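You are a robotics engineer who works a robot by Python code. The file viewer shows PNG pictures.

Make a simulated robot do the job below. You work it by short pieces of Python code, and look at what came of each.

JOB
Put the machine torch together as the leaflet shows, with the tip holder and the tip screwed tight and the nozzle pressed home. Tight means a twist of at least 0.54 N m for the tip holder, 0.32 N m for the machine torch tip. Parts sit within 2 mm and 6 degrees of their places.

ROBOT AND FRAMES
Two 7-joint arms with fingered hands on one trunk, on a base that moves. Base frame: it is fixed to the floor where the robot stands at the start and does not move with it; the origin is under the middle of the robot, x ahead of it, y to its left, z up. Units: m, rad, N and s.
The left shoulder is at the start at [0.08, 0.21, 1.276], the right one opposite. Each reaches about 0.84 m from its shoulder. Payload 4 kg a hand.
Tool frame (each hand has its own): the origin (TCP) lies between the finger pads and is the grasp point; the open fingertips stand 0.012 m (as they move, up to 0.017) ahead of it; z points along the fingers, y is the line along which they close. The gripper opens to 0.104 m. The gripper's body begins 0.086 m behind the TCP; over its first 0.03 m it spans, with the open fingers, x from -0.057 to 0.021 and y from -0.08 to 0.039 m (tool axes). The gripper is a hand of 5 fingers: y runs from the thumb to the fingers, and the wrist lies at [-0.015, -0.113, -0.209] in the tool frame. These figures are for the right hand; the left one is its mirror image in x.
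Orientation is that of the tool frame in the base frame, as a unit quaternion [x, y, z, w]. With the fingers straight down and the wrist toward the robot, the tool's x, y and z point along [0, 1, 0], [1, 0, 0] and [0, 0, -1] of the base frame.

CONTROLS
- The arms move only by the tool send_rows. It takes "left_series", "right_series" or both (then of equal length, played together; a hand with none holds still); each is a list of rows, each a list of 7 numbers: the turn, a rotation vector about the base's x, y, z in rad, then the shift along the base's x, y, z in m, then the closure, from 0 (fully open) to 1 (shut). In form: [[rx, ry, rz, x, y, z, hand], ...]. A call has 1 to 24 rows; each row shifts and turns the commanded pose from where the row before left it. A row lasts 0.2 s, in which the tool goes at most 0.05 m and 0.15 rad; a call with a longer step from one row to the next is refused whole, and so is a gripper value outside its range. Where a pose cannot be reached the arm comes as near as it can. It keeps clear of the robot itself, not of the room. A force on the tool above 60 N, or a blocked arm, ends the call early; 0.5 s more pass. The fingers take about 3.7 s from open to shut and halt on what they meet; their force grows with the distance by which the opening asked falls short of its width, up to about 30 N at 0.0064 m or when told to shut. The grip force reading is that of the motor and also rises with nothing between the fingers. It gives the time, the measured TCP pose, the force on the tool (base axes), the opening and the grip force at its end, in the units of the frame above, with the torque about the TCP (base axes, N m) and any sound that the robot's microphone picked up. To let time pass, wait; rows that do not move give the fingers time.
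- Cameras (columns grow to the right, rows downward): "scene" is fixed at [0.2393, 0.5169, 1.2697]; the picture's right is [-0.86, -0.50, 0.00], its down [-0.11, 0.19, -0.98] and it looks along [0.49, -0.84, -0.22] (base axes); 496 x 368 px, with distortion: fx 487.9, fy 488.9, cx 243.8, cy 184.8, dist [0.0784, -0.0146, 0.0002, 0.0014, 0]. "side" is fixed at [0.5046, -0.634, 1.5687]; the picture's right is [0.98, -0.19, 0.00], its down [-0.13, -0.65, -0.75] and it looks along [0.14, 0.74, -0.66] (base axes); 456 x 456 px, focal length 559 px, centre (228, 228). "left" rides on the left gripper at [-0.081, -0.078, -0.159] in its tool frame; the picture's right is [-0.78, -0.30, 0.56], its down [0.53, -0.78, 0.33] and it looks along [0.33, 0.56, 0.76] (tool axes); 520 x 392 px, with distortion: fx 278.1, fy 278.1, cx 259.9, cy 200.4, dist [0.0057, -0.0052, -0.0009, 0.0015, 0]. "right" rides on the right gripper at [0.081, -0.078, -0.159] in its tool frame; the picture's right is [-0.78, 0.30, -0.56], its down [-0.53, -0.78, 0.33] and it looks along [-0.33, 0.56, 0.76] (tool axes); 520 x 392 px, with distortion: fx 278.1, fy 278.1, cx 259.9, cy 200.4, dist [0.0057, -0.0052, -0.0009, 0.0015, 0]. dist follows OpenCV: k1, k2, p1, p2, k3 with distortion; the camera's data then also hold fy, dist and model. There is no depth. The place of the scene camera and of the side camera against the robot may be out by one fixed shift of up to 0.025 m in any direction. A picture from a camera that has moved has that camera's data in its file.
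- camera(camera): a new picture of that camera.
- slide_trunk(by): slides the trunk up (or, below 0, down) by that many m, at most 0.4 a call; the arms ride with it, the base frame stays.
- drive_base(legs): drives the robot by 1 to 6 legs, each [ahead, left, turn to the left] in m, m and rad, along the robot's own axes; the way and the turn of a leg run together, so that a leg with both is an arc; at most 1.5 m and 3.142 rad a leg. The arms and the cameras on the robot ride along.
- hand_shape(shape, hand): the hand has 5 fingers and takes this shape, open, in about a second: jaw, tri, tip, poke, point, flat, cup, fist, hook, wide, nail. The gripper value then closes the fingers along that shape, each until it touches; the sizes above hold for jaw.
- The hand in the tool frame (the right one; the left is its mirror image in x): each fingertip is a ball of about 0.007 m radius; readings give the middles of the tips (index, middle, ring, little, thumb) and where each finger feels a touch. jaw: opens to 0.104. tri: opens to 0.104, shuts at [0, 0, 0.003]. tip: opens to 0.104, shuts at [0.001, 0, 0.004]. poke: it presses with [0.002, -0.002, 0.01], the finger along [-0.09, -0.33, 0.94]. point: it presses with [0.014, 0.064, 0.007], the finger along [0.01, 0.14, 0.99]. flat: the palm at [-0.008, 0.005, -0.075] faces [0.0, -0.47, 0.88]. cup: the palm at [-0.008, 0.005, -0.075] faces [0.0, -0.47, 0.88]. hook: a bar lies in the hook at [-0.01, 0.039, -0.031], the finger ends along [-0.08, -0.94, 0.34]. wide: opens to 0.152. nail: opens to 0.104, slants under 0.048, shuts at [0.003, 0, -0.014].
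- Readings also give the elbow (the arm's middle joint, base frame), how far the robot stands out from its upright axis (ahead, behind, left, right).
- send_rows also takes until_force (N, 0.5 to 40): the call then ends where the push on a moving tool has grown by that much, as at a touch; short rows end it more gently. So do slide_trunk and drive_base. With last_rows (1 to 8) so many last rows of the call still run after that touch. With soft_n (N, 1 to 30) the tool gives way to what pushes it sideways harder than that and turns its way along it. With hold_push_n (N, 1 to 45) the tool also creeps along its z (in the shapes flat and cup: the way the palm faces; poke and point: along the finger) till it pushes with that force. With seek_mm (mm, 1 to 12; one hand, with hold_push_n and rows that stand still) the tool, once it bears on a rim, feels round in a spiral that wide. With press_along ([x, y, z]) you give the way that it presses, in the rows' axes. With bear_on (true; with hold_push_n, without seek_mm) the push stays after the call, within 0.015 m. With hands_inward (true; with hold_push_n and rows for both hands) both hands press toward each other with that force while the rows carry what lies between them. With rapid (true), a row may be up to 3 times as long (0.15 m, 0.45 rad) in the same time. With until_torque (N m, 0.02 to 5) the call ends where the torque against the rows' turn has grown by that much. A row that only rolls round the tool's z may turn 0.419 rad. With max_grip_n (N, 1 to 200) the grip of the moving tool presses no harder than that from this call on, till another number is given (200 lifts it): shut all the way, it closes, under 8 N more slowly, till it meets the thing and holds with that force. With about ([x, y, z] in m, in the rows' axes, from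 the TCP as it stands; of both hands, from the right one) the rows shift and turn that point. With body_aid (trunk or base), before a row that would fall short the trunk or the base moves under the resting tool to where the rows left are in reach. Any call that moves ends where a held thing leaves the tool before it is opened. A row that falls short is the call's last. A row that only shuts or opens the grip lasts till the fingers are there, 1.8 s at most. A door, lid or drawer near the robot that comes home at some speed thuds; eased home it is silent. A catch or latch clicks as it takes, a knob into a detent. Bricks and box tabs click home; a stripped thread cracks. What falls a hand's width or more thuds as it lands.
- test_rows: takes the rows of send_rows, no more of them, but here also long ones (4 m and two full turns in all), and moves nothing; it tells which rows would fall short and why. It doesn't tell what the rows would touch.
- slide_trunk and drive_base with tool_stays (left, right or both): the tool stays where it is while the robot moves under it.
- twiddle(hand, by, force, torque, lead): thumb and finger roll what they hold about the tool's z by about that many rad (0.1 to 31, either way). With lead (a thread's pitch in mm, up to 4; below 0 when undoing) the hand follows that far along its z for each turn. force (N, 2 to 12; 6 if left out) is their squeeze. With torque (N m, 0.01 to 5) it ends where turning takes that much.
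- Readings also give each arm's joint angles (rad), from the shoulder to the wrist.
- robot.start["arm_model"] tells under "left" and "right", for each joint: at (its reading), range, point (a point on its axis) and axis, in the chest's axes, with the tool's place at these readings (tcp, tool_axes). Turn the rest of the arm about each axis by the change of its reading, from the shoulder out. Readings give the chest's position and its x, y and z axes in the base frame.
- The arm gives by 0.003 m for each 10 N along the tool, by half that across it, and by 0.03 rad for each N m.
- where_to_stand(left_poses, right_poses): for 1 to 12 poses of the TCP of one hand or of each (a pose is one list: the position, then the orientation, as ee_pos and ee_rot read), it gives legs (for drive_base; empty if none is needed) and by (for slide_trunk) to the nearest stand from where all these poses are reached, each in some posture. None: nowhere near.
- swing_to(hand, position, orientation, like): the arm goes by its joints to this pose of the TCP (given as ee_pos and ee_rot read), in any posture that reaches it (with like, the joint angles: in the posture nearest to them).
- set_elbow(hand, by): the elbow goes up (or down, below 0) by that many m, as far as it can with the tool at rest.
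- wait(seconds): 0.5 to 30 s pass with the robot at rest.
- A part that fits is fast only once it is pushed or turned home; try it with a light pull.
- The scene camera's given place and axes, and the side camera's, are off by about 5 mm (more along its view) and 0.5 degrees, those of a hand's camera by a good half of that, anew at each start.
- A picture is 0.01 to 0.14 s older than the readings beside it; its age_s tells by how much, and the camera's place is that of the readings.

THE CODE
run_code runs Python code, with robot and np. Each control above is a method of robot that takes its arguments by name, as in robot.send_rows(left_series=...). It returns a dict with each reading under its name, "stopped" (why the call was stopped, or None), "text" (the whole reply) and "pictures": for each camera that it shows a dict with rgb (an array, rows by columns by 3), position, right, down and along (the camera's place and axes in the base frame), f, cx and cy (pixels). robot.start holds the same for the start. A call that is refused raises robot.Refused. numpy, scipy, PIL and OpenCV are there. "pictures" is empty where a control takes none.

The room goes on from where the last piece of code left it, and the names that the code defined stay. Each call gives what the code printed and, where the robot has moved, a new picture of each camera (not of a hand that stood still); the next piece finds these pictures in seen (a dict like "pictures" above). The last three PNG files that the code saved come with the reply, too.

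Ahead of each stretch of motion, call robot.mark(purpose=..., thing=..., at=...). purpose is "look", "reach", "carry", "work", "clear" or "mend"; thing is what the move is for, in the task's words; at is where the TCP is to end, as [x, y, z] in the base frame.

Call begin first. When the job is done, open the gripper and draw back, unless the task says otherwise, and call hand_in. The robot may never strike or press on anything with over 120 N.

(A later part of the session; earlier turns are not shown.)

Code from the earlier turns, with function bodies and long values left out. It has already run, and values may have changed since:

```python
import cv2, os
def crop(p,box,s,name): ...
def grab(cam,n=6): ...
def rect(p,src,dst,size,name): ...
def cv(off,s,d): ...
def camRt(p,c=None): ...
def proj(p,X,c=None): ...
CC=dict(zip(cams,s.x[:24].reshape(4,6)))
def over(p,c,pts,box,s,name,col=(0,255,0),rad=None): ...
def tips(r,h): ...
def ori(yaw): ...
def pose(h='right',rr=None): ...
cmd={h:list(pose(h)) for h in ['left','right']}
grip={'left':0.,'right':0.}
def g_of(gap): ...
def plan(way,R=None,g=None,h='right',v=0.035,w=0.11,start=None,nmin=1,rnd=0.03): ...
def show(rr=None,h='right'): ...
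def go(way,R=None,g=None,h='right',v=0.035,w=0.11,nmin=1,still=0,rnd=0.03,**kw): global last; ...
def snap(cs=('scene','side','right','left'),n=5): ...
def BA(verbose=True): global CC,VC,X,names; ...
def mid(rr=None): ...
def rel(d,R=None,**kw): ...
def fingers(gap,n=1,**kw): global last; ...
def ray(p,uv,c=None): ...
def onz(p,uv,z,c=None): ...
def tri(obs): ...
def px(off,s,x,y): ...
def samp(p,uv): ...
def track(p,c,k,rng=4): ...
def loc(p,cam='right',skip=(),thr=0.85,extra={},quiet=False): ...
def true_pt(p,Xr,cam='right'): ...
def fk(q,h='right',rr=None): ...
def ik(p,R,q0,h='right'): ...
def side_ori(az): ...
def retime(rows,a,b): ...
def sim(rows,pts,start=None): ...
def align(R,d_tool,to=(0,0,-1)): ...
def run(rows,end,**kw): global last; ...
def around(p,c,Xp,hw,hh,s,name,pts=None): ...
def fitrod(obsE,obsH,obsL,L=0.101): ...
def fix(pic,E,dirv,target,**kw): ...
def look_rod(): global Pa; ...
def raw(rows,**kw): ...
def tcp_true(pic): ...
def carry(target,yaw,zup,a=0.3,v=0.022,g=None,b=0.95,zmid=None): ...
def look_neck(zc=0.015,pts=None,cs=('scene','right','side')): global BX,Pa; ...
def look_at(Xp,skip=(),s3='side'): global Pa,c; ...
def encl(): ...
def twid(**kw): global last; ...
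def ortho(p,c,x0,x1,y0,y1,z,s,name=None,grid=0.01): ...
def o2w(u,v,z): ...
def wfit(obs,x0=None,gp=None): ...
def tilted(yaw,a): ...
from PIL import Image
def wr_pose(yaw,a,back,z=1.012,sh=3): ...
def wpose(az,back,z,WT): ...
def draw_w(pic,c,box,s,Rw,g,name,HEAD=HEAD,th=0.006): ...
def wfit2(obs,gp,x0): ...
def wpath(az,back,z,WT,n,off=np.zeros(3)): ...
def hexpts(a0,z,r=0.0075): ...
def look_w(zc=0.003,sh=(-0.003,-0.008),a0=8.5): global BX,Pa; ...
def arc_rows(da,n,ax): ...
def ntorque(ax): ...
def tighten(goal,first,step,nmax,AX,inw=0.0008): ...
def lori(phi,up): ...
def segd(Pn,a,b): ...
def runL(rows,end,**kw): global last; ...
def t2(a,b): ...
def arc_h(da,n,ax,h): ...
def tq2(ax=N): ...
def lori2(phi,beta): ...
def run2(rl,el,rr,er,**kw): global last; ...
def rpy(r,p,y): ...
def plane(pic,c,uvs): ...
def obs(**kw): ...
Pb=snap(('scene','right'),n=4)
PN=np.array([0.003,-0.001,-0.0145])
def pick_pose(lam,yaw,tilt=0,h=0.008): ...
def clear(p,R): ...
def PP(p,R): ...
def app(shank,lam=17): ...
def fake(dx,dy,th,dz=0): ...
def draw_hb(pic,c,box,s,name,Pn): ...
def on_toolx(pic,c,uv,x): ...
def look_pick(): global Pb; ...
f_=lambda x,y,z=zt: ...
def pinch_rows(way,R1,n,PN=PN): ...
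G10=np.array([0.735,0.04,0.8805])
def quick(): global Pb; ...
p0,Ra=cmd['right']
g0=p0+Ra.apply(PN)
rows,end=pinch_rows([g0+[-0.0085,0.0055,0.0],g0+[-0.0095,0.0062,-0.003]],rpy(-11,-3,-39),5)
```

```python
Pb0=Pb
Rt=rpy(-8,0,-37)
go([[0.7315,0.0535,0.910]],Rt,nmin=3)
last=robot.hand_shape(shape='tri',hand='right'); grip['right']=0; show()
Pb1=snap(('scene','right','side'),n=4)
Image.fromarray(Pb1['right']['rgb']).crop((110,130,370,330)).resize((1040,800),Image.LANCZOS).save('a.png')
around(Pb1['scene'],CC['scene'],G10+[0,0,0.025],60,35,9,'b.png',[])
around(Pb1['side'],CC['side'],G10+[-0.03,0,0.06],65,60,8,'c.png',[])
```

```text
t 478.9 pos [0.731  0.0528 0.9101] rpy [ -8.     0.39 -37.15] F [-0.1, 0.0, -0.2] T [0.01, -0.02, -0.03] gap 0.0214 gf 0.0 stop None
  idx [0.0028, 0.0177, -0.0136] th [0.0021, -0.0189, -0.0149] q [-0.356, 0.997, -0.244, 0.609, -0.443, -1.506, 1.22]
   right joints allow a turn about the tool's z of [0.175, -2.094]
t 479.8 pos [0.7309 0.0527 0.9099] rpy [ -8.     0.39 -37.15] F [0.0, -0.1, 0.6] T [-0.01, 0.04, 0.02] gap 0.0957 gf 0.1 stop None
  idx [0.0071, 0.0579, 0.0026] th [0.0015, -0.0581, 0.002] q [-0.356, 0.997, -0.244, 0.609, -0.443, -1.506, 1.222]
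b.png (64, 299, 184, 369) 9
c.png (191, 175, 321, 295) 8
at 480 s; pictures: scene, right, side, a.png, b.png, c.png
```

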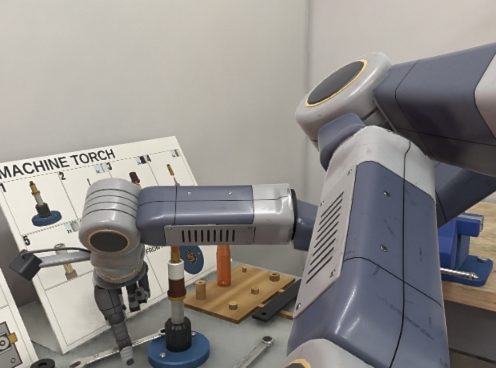

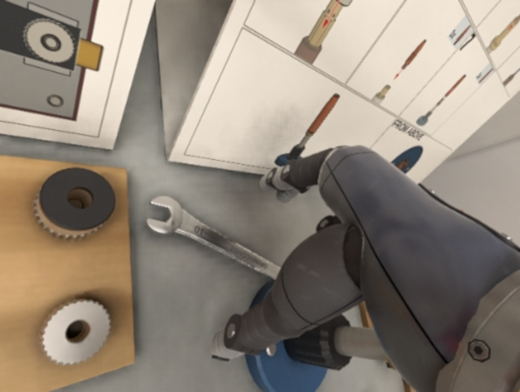

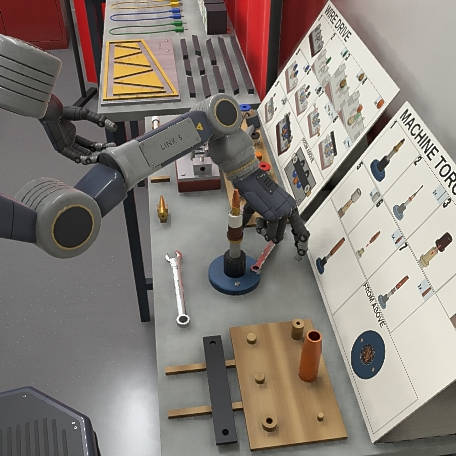

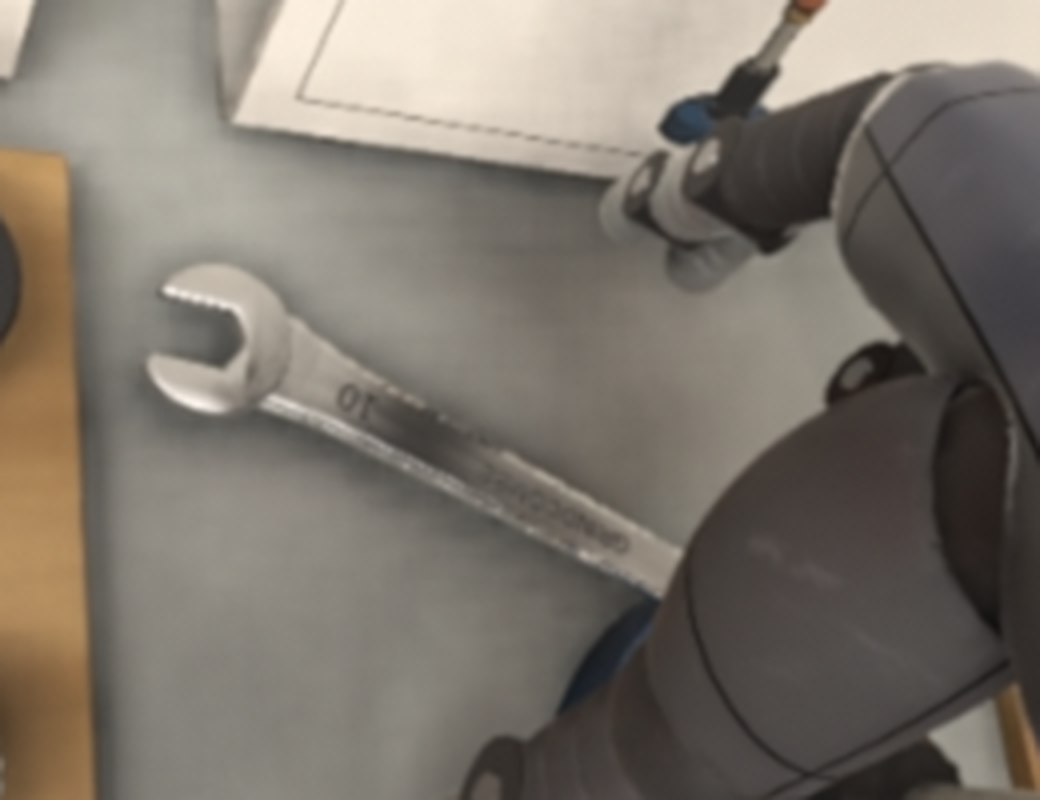

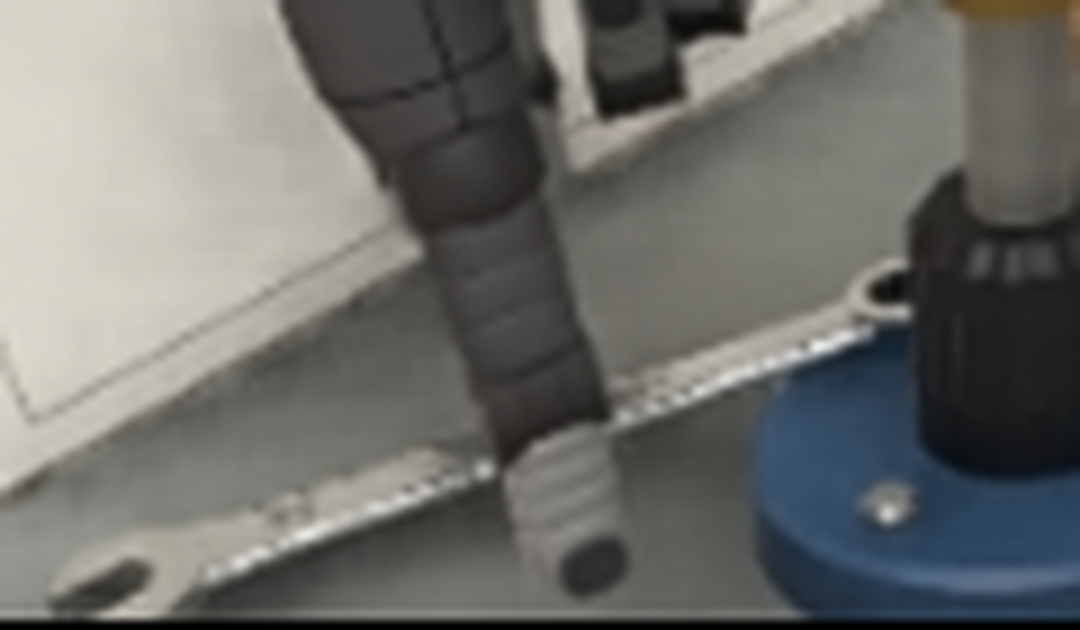

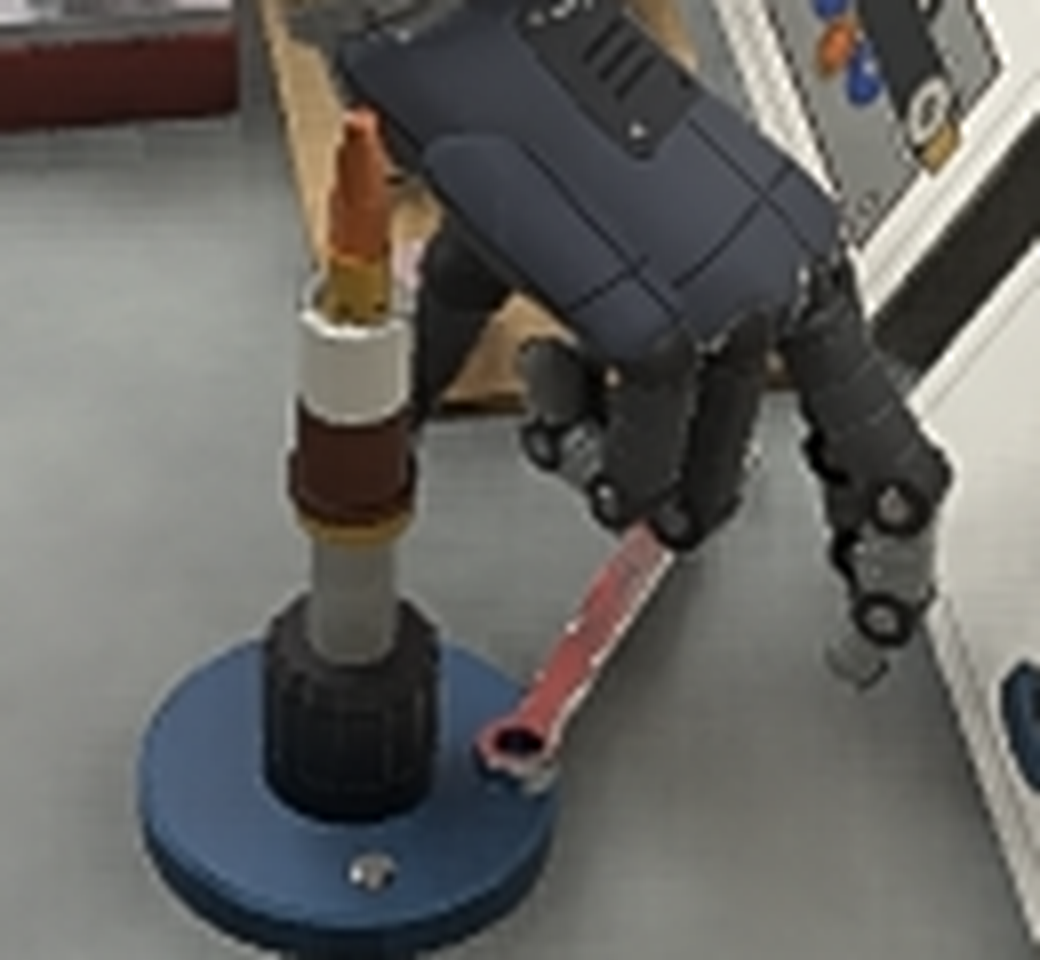

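```python
o1={k:px((110,130),4,*v) for k,v in dict(A=(163,289),B=(237,306),C=(245,340),D=(221,370),E=(148,356)).items()}
o0={k:px((110,130),4,*v) for k,v in dict(A=(179,226),B=(263,248),C=(274,287),D=(248,321),E=(164,306)).items()}
o_s={'Rg':px((64,299),9,896,287)}
o_d={'Rg':px((191,175),8,517,741)}
print(tri([(Pb1['scene'],o_s['Rg'],CC['scene']),(Pb1['side'],o_d['Rg'],CC['side'])]))
zz=dict(A=0.885,B=0.8865,C=0.887,D=0.8868,E=0.8853)
for k in 'ABCDE': print(k,onz(Pb1['right'],o1[k],zz[k],CC['right']),onz(Pb0['right'],o0[k],zz[k],CC['right']))
print('scene A,C',onz(Pb1['scene'],px((64,299),9,50,598),0.885,CC['scene']),onz(Pb1['scene'],px((64,299),9,150,563),0.887,CC['scene']))
print(tri([(Pb1['scene'],px((64,299),9,50,598),CC['scene']),(Pb1['right'],o1['A'],CC['right'])]))
print(tri([(Pb1['scene'],px((64,299),9,150,563),CC['scene']),(Pb1['right'],o1['C'],CC['right'])]))
print(tri([(Pb1['scene'],px((64,299),9,292,512),CC['scene']),(Pb1['right'],px((110,130),4,358,401),CC['right'])]))
# shank top edges in right cam
for uv in [(500,447),(485,487),(620,518),(600,552),(680,550),(665,590)]:
    print(uv,[onz(Pb1['right'],px((110,130),4,*uv),z,CC['right'])[0] for z in (0.892,0.895)])
for uv in [(566,672),(603,605),(642,543)]: print(uv,[onz(Pb1['side'],px((191,175),8,*uv),z,CC['side'])[0] for z in (0.893,0.899)])
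print(last['right_fingertips'])
```

```text
(array([0.6954, 0.0021, 0.9046]), array([ 0.,  0.,  0., -0.]))
A [[0.7759 0.1127 0.885 ]] [[0.7737 0.1112 0.885 ]]
B [[0.7725 0.1016 0.8865]] [[0.7702 0.1003 0.8865]]
C [[0.7667 0.1012 0.887 ]] [[0.7644 0.0999 0.887 ]]
D [[0.7621 0.1058 0.8868]] [[0.7599 0.1045 0.8868]]
E [[0.7653 0.1163 0.8853]] [[0.7628 0.115  0.8853]]
scene A,C [[0.7726 0.1092 0.885 ]] [[0.7639 0.0976 0.887 ]]
(array([0.7759, 0.1113, 0.8835]), array([-2.82,  1.08,  1.36,  0.62]))
(array([0.7667, 0.0995, 0.8853]), array([-2.41,  1.28,  1.33,  0.47]))
(array([0.7546, 0.0815, 0.8871]), array([-1.98,  1.49,  1.31,  0.3 ]))
(500, 447) [array([0.7434, 0.0578, 0.892 ]), array([0.7432, 0.06  , 0.895 ])]
(485, 487) [array([0.7368, 0.0625, 0.892 ]), array([0.7367, 0.0647, 0.895 ])]
(620, 518) [array([0.7264, 0.0319, 0.892 ]), array([0.7266, 0.0346, 0.895 ])]
(600, 552) [array([0.721 , 0.0385, 0.892 ]), array([0.7213, 0.0412, 0.895 ])]
(680, 550) [array([0.7176, 0.0173, 0.892 ]), array([0.7179, 0.0203, 0.895 ])]
(665, 590) [array([0.7109, 0.0235, 0.892 ]), array([0.7113, 0.0264, 0.895 ])]
(566, 672) [array([0.7137, 0.0318, 0.893 ]), array([0.712 , 0.0259, 0.899 ])]
(603, 605) [array([0.7267, 0.0509, 0.893 ]), array([0.7249, 0.0448, 0.899 ])]
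(642, 543) [array([0.7401, 0.0689, 0.893 ]), array([0.7382, 0.0626, 0.899 ])]
[[0.0071, 0.0579, 0.0026], [-0.0097, 0.0529, 0.0036], [-0.025, -0.0068, -0.0557], [-0.0366, -0.0073, -0.0625], [0.0015, -0.0581, 0.002]]
at 480 s; pictures: none, as the robot has not moved
```

```python
g=g_of(0.020)
rows,end=plan([[0.7345,0.0540,0.8960]],rpy(-8,0,-36.5),g,nmin=5)
run([[0]*6+[g]]+rows,end,max_grip_n=5)
print(last['right_fingertips']); print(tips(last,'right')[[0,1,4]])
def quick2():
    global Pb
    Pb=snap(('scene','right','side'),n=3)
    tp=tips(last,'right')[[0,1,4]]
    Image.fromarray(Pb['right']['rgb']).crop((110,130,370,330)).resize((1040,800),Image.LANCZOS).save('a.png')
    around(Pb['scene'],CC['scene'],G10+[0,0,0.025],60,35,9,'b.png',list(tp))
    around(Pb['side'],CC['side'],G10+[-0.03,0,0.06],65,60,8,'c.png',list(tp))
quick2()
```

```text
t 483.3 pos [0.7357 0.0532 0.895 ] rpy [ -8.15   0.37 -36.79] F [-0.4, 0.4, -0.4] T [0.01, 0.01, -0.02] gap 0.0212 gf 0.1 stop None
  idx [0.0092, 0.017, 0.004] th [-0.0002, -0.0176, 0.003] q [-0.361, 1.005, -0.246, 0.545, -0.443, -1.454, 1.239]
   right joints allow a turn about the tool's z of [0.175, -2.094]
[[0.0092, 0.017, 0.004], [-0.0092, 0.0171, 0.0042], [-0.0242, -0.0071, -0.0551], [-0.0366, -0.0073, -0.0625], [-0.0002, -0.0176, 0.003]]
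[[0.7544 0.0499 0.8896]
 [0.7436 0.0352 0.892 ]
 [0.7212 0.0633 0.8922]]
b.png (64, 299, 184, 369) 9
c.png (191, 175, 321, 295) 8
at 483 s; pictures: scene, right, side, a.png, b.png, c.png
```

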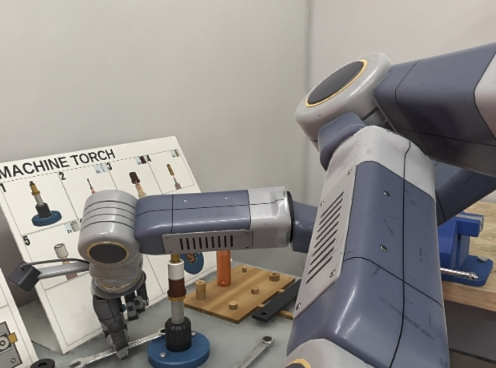

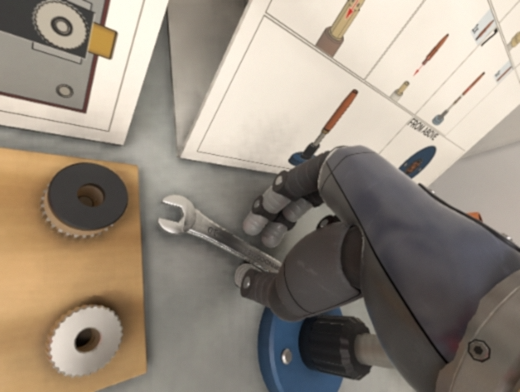

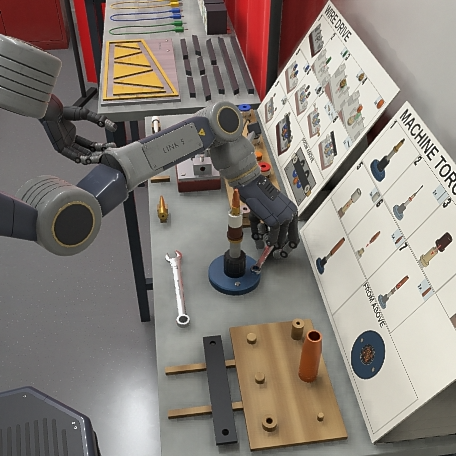

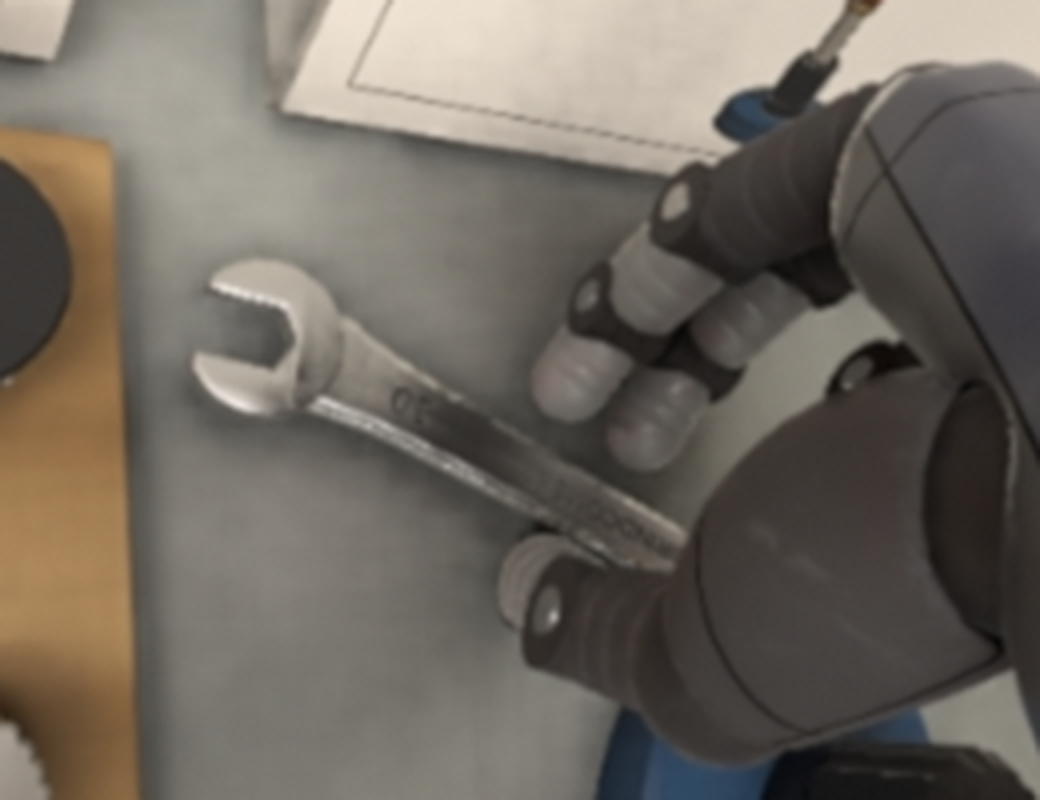

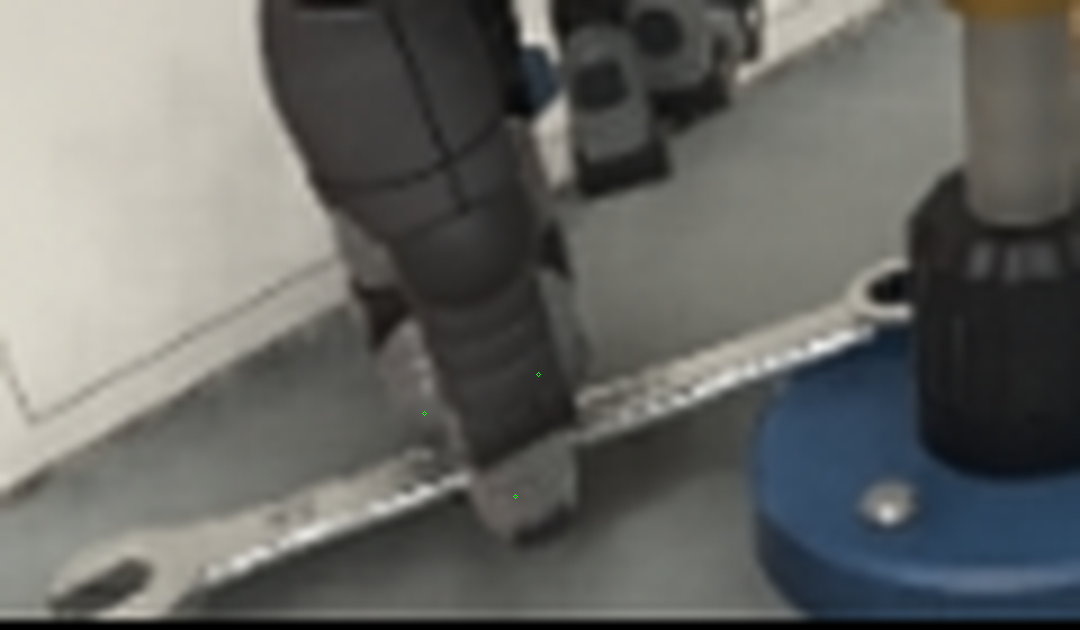

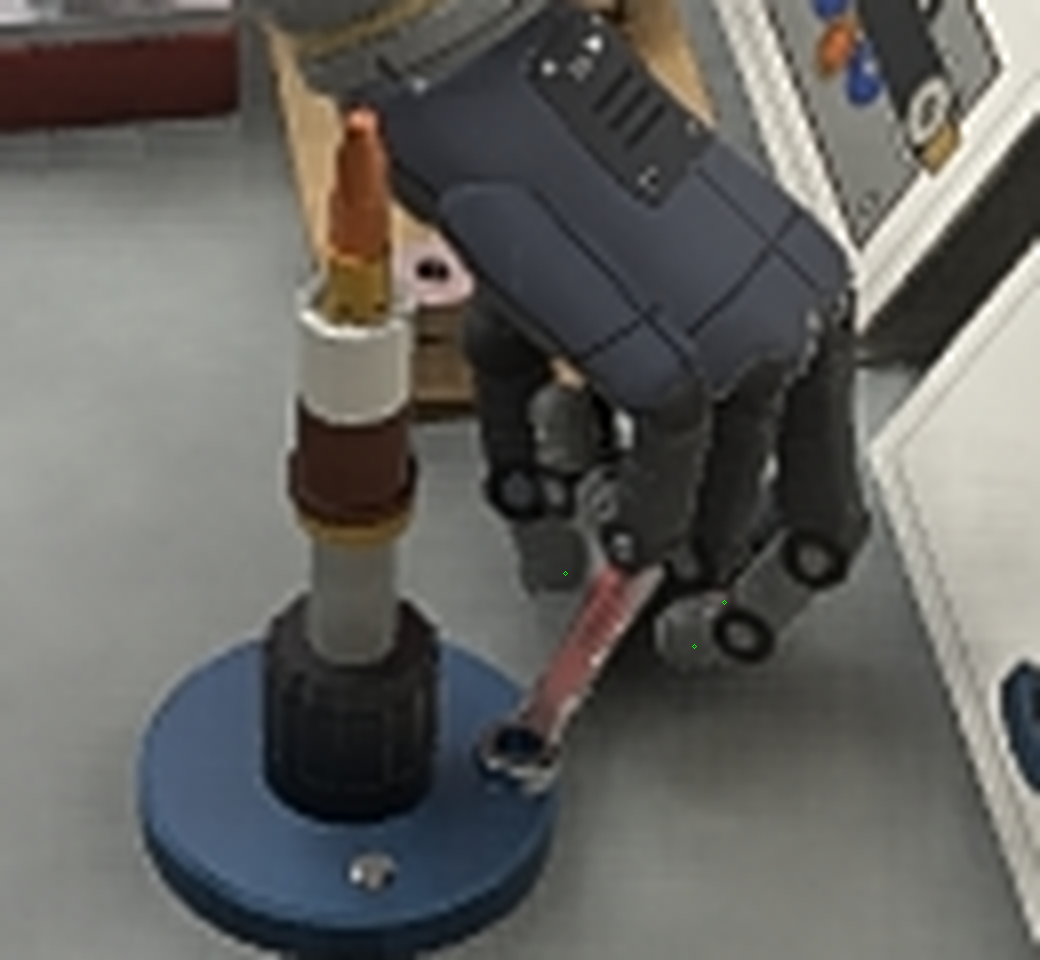

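```python
def balls(pic,c,box,s,name,pts,r=0.007,extra=()):
    im=np.array(Image.fromarray(pic['rgb']).crop(box).resize(((box[2]-box[0])*s,(box[3]-box[1])*s),Image.BICUBIC))
    im=np.clip((im.astype(float)-20)*1.5,0,255).astype(np.uint8)
    t,_=ray(pic,np.array([100.,100]),c)
    for q in pts:
        uv=(proj(pic,q,c)[0]+.5-box[:2])*s; u2=(proj(pic,q+np.array(pic['right'])*r,c)[0]+.5-box[:2])*s
        cv2.circle(im,tuple(int(v) for v in uv),int(np.linalg.norm(u2-uv)),(0,255,0),1)
    for L in extra: cv2.polylines(im,[((proj(pic,L,c)+.5-box[:2])*s).astype(np.int32)],False,(255,0,0),1)
    Image.fromarray(im).save(name)
tp=tips(last,'right')[[0,1,4]]
Pb=snap(('scene','right','side'),n=8)
balls(Pb['right'],CC['right'],(210,190,310,300),9,'a.png',tp)
balls(Pb['scene'],CC['scene'],(95,318,145,368),18,'b.png',tp)
balls(Pb['side'],CC['side'],(245,225,300,270),18,'c.png',tp)
```

```text
at 483 s; pictures: a.png, b.png, c.png
```

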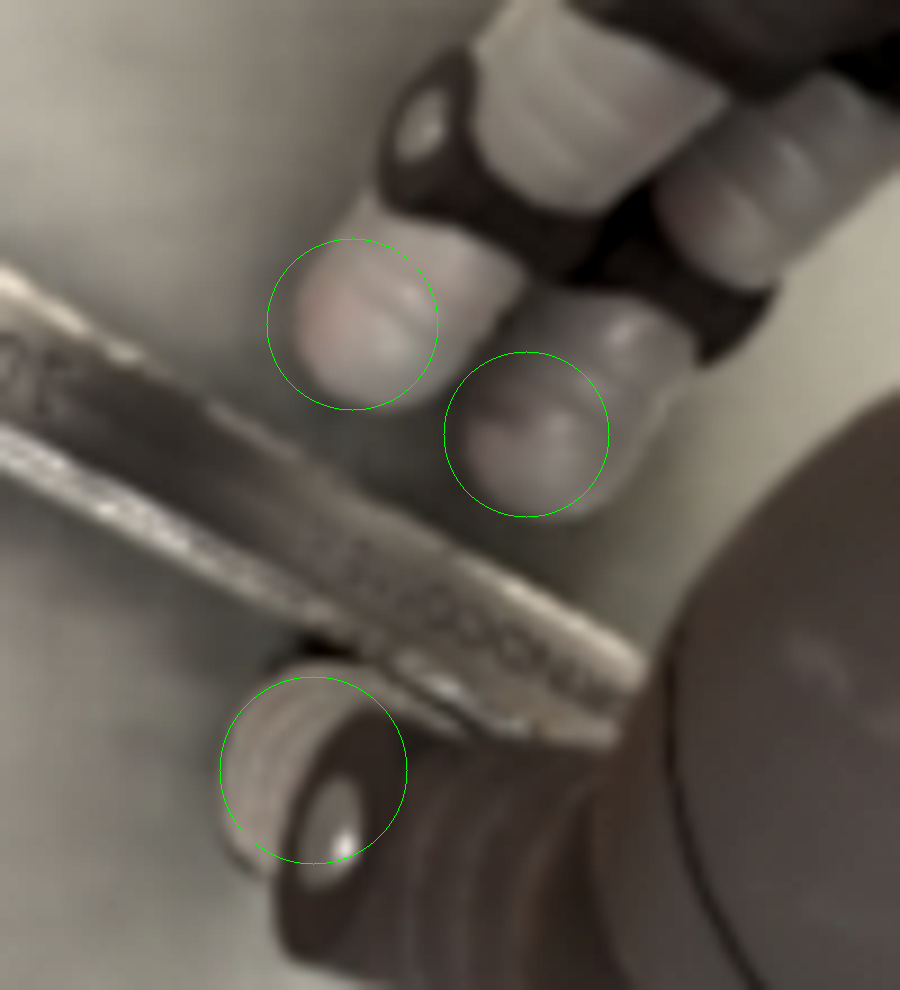

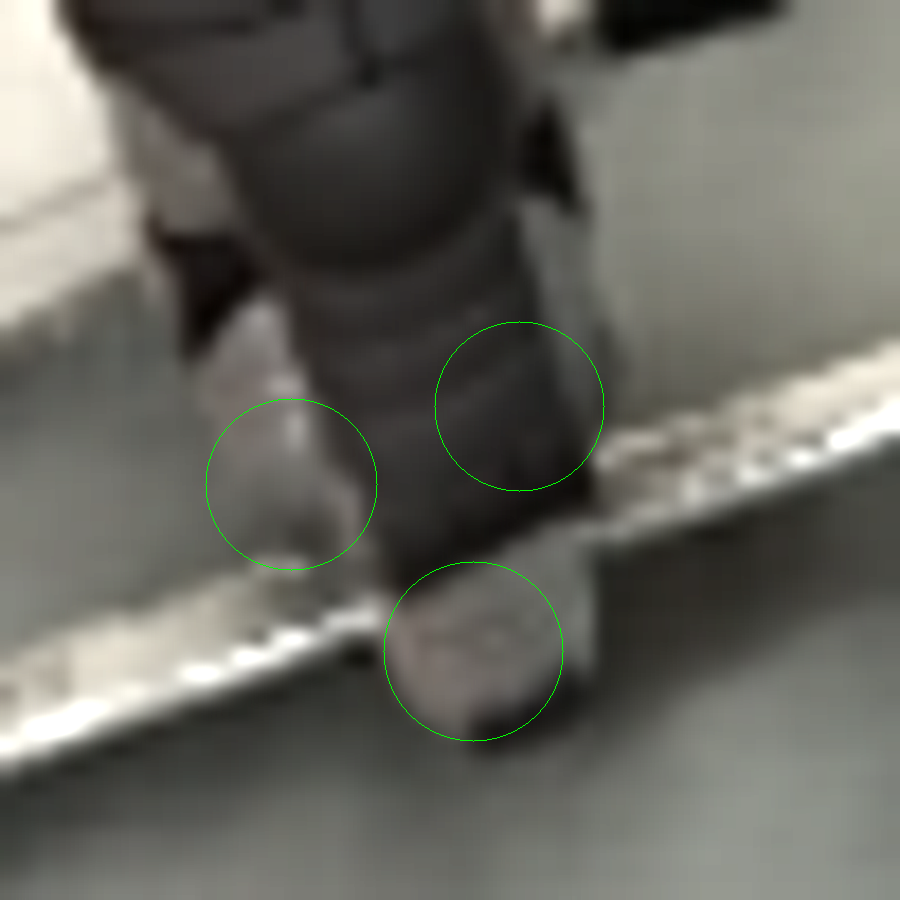

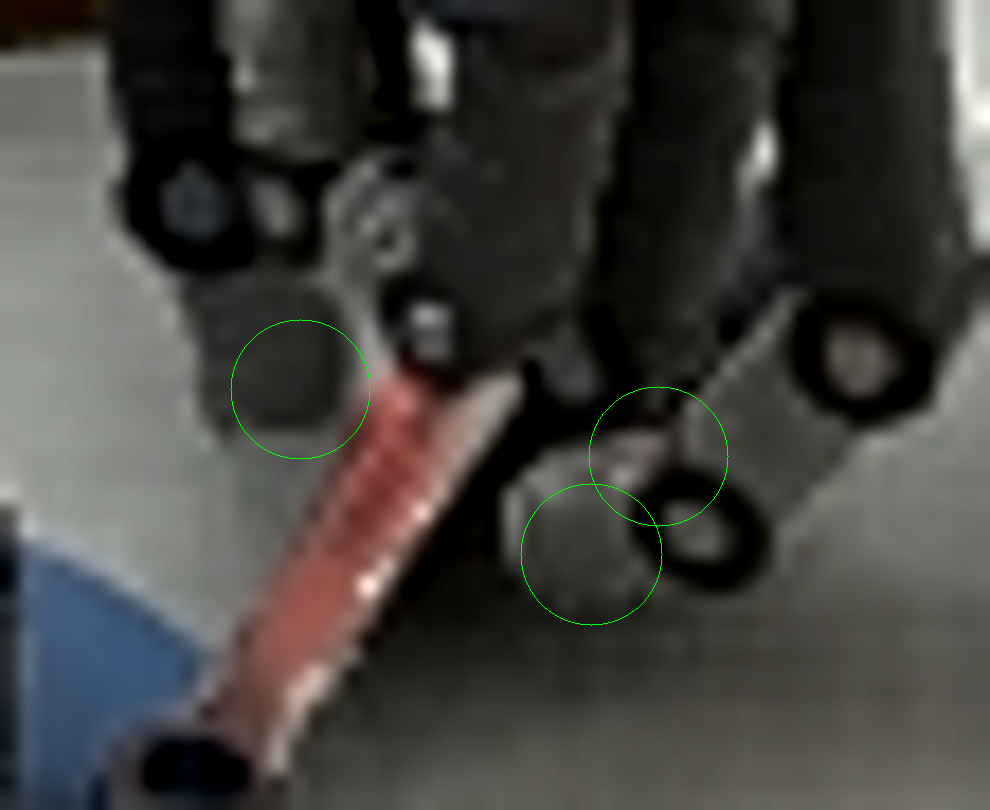

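```python
p,R=pose()
for nm,uv,z in [('far',(400,513),0.8932),('far2',(620,645),0.8958),('near bottom',(300,625),0.8898),('near top',(310,600),0.893),('far0',(130,348),0.8905)]:
    print(nm,R.inv().apply(onz(Pb['right'],px((210,190),9,*uv),z,CC['right'])[0]-p))
for k,v in dict(A=(210,284),B=(287,304),C=(297,340),D=(272,370),E=(194,353)).items(): print(k,R.inv().apply(onz(Pb['right'],px((110,130),4,*v),zz[k],CC['right'])[0]-p))
```

```text
far [0.0007 0.0036 0.0017]
far2 [-0.0226  0.0041  0.0024]
near bottom [ 0.0041 -0.0074  0.0047]
near top [ 0.0057 -0.0068  0.0013]
far0 [0.0269 0.0031 0.0007]
A [ 0.0703 -0.0029  0.    ]
B [0.0589 0.0009 0.0001]
C [ 0.0548 -0.0034  0.0003]
D [ 0.0559 -0.0098  0.0003]
E [ 0.067  -0.0136  0.0003]
at 483 s; pictures: none, as the robot has not moved
```

```python
rows,end=plan([[0.7340,0.0530,0.8950]],rpy(-8,-1.8,-36.5),g_of(0.016),nmin=2)
run(rows,end,max_grip_n=5); print(tips(last,'right')[[0,1,4]])
fingers(None,2,max_grip_n=5); print(last['right_fingertips']); print(tips(last,'right')[[0,1,4]])
quick2()
```

```text
t 484.2 pos [0.736  0.0518 0.894 ] rpy [ -8.11  -1.58 -36.76] F [-0.1, 0.3, 1.1] T [0.0, -0.01, 0.04] gap 0.0173 gf 5.4 stop None
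  idx [0.0076, 0.0159, 0.0026] th [-0.0002, -0.0132, 0.0016] q [-0.363, 0.984, -0.262, 0.565, -0.466, -1.452, 1.264]
   right joints allow a turn about the tool's z of [0.175, -2.094]
[[0.7531 0.048  0.8908]
 [0.7414 0.0356 0.8929]
 [0.7252 0.0593 0.8921]]
t 485.1 pos [0.7359 0.0516 0.894 ] rpy [ -8.11  -1.58 -36.76] F [-0.5, 0.6, 0.7] T [0.02, 0.01, 0.02] gap 0.0143 gf 5.3 stop None
  idx [0.0094, 0.0128, 0.0029] th [0.001, -0.0109, 0.0012] q [-0.363, 0.984, -0.262, 0.565, -0.466, -1.452, 1.262]
   left_mean force [-0.06, 0.13, 0.08]
   right_mean force [0.14, -0.37, 0.14]
   right_touch [[0.0093, 0.0066, 0.0023], [-0.0091, 0.007, 0.0029], None, None, [-0.0008, -0.0053, 0.0018]]
   right joints allow a turn about the tool's z of [0.175, -2.094]
[[0.0094, 0.0128, 0.0029], [-0.0088, 0.012, 0.0034], [-0.0252, -0.0061, -0.0632], [-0.0373, -0.0061, -0.0689], [0.001, -0.0109, 0.0012]]
[[0.7516 0.051  0.8902]
 [0.7401 0.037  0.8922]
 [0.7277 0.0588 0.8924]]
b.png (64, 299, 184, 369) 9
c.png (191, 175, 321, 295) 8
at 485 s; pictures: scene, right, side, a.png, b.png, c.png
```

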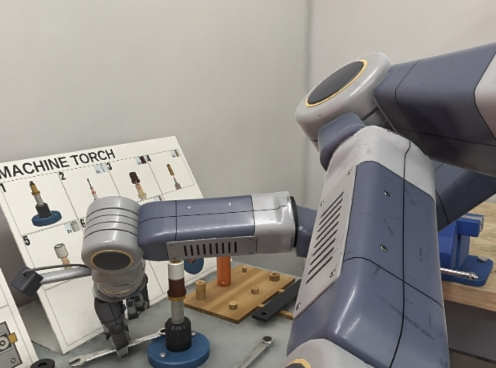

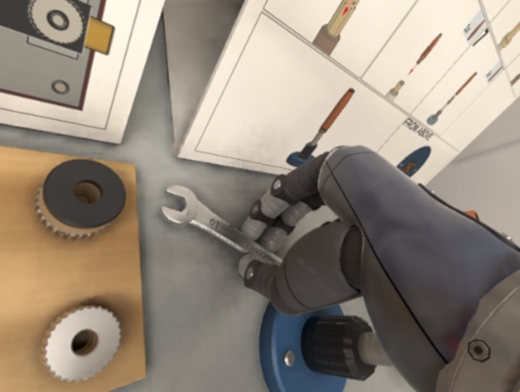

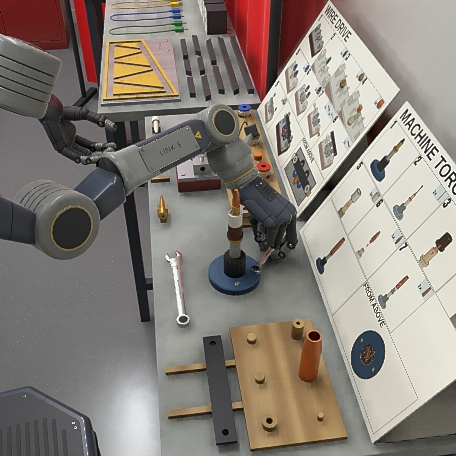

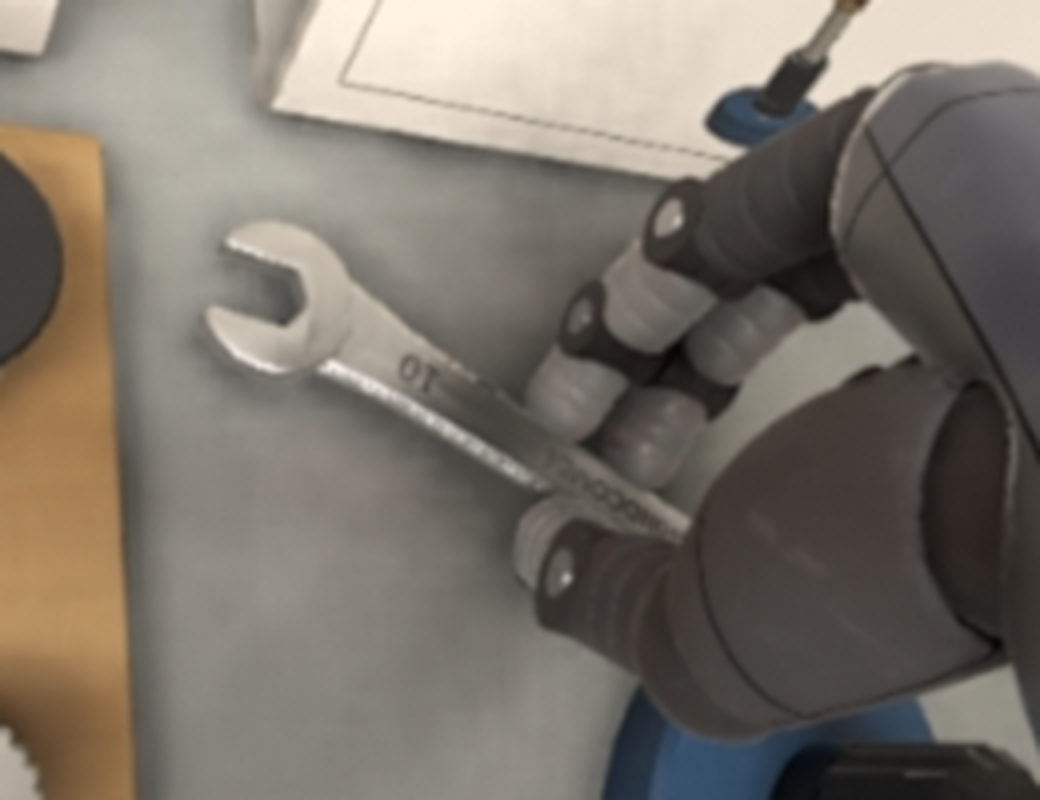

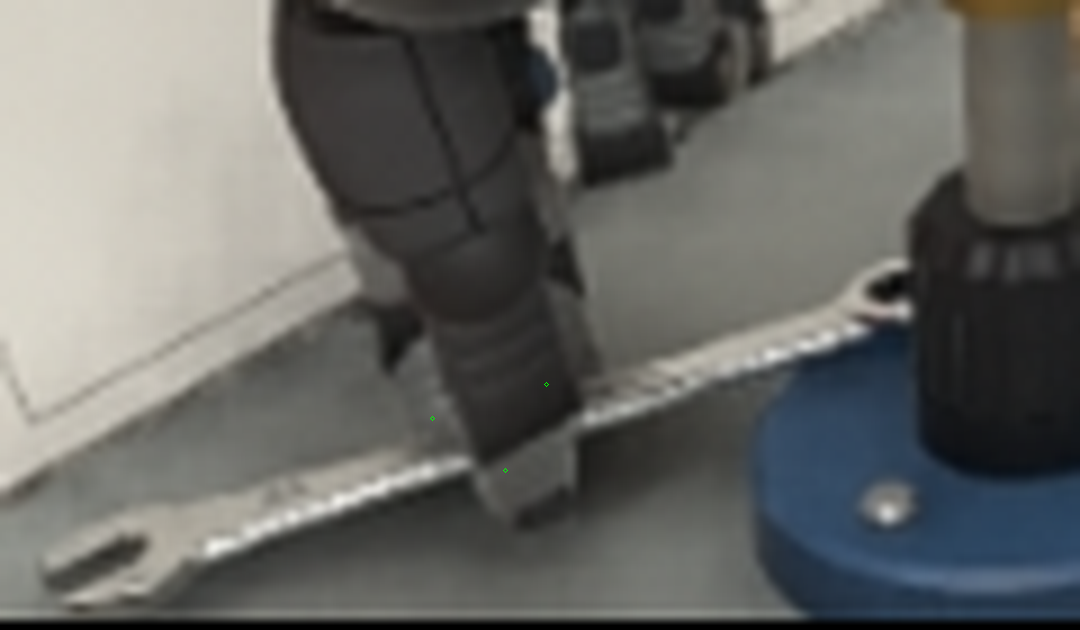

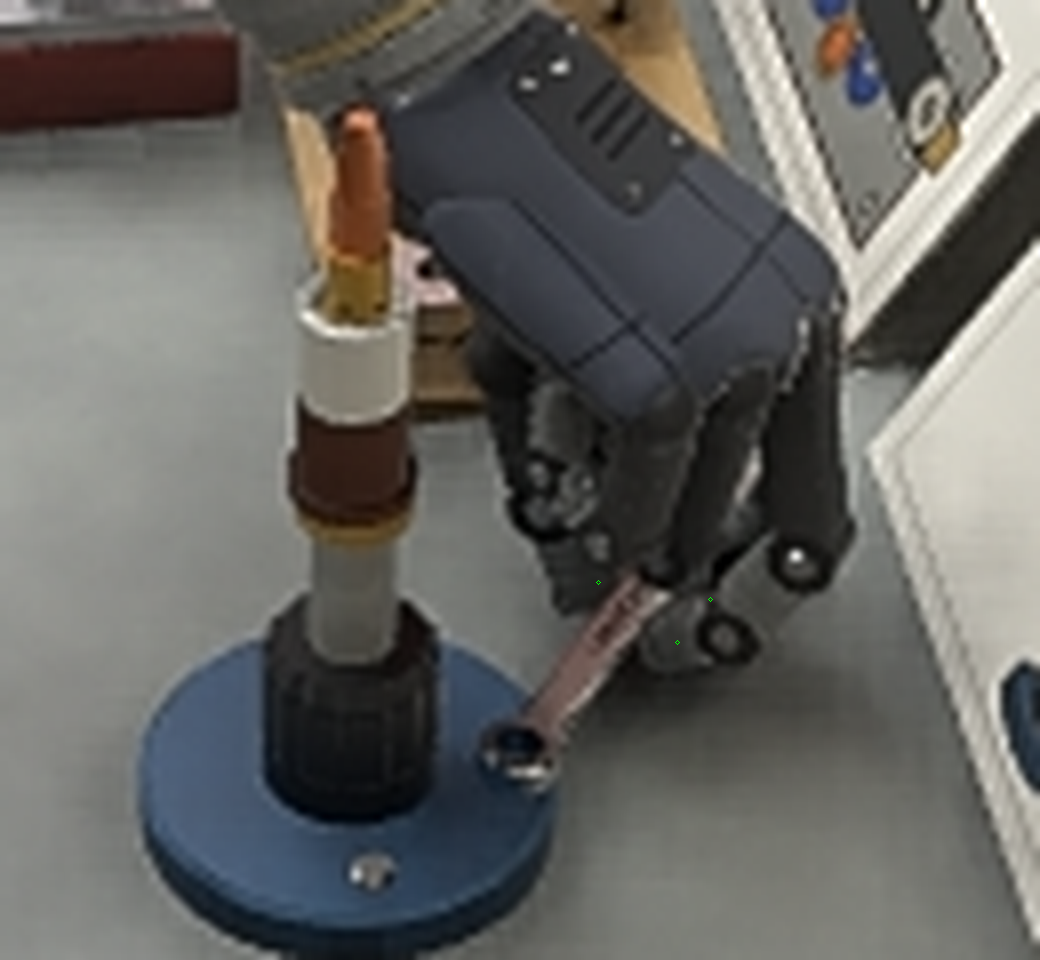

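```python
fingers(None,2,max_grip_n=11); print(last['right_fingertips']); print(tips(last,'right')[[0,1,4]])
quick2()
```

```text
t 486.0 pos [0.736  0.0517 0.894 ] rpy [ -8.11  -1.58 -36.76] F [-0.3, -1.0, 0.7] T [0.04, -0.03, -0.01] gap 0.0118 gf 10.4 stop None
  idx [0.0081, 0.012, 0.0034] th [0.0009, -0.0088, 0.0024] q [-0.363, 0.984, -0.262, 0.565, -0.466, -1.452, 1.262]
   left_mean force [-0.1, -0.17, 0.04]
   right_mean force [-0.02, 0.0, 0.17]
   right_touch [[0.0092, 0.0068, 0.0037], [-0.0087, 0.0071, 0.0037], None, None, [-0.0003, -0.0049, 0.0022]]
   right joints allow a turn about the tool's z of [0.175, -2.094]
[[0.0081, 0.012, 0.0034], [-0.0098, 0.0126, 0.0024], [-0.0248, -0.004, -0.0641], [-0.037, -0.0048, -0.0697], [0.0009, -0.0088, 0.0024]]
[[0.7502 0.0505 0.8898]
 [0.7401 0.0361 0.8934]
 [0.7293 0.0574 0.8913]]
b.png (64, 299, 184, 369) 9
c.png (191, 175, 321, 295) 8
at 486 s; pictures: scene, side, a.png, b.png, c.png
```

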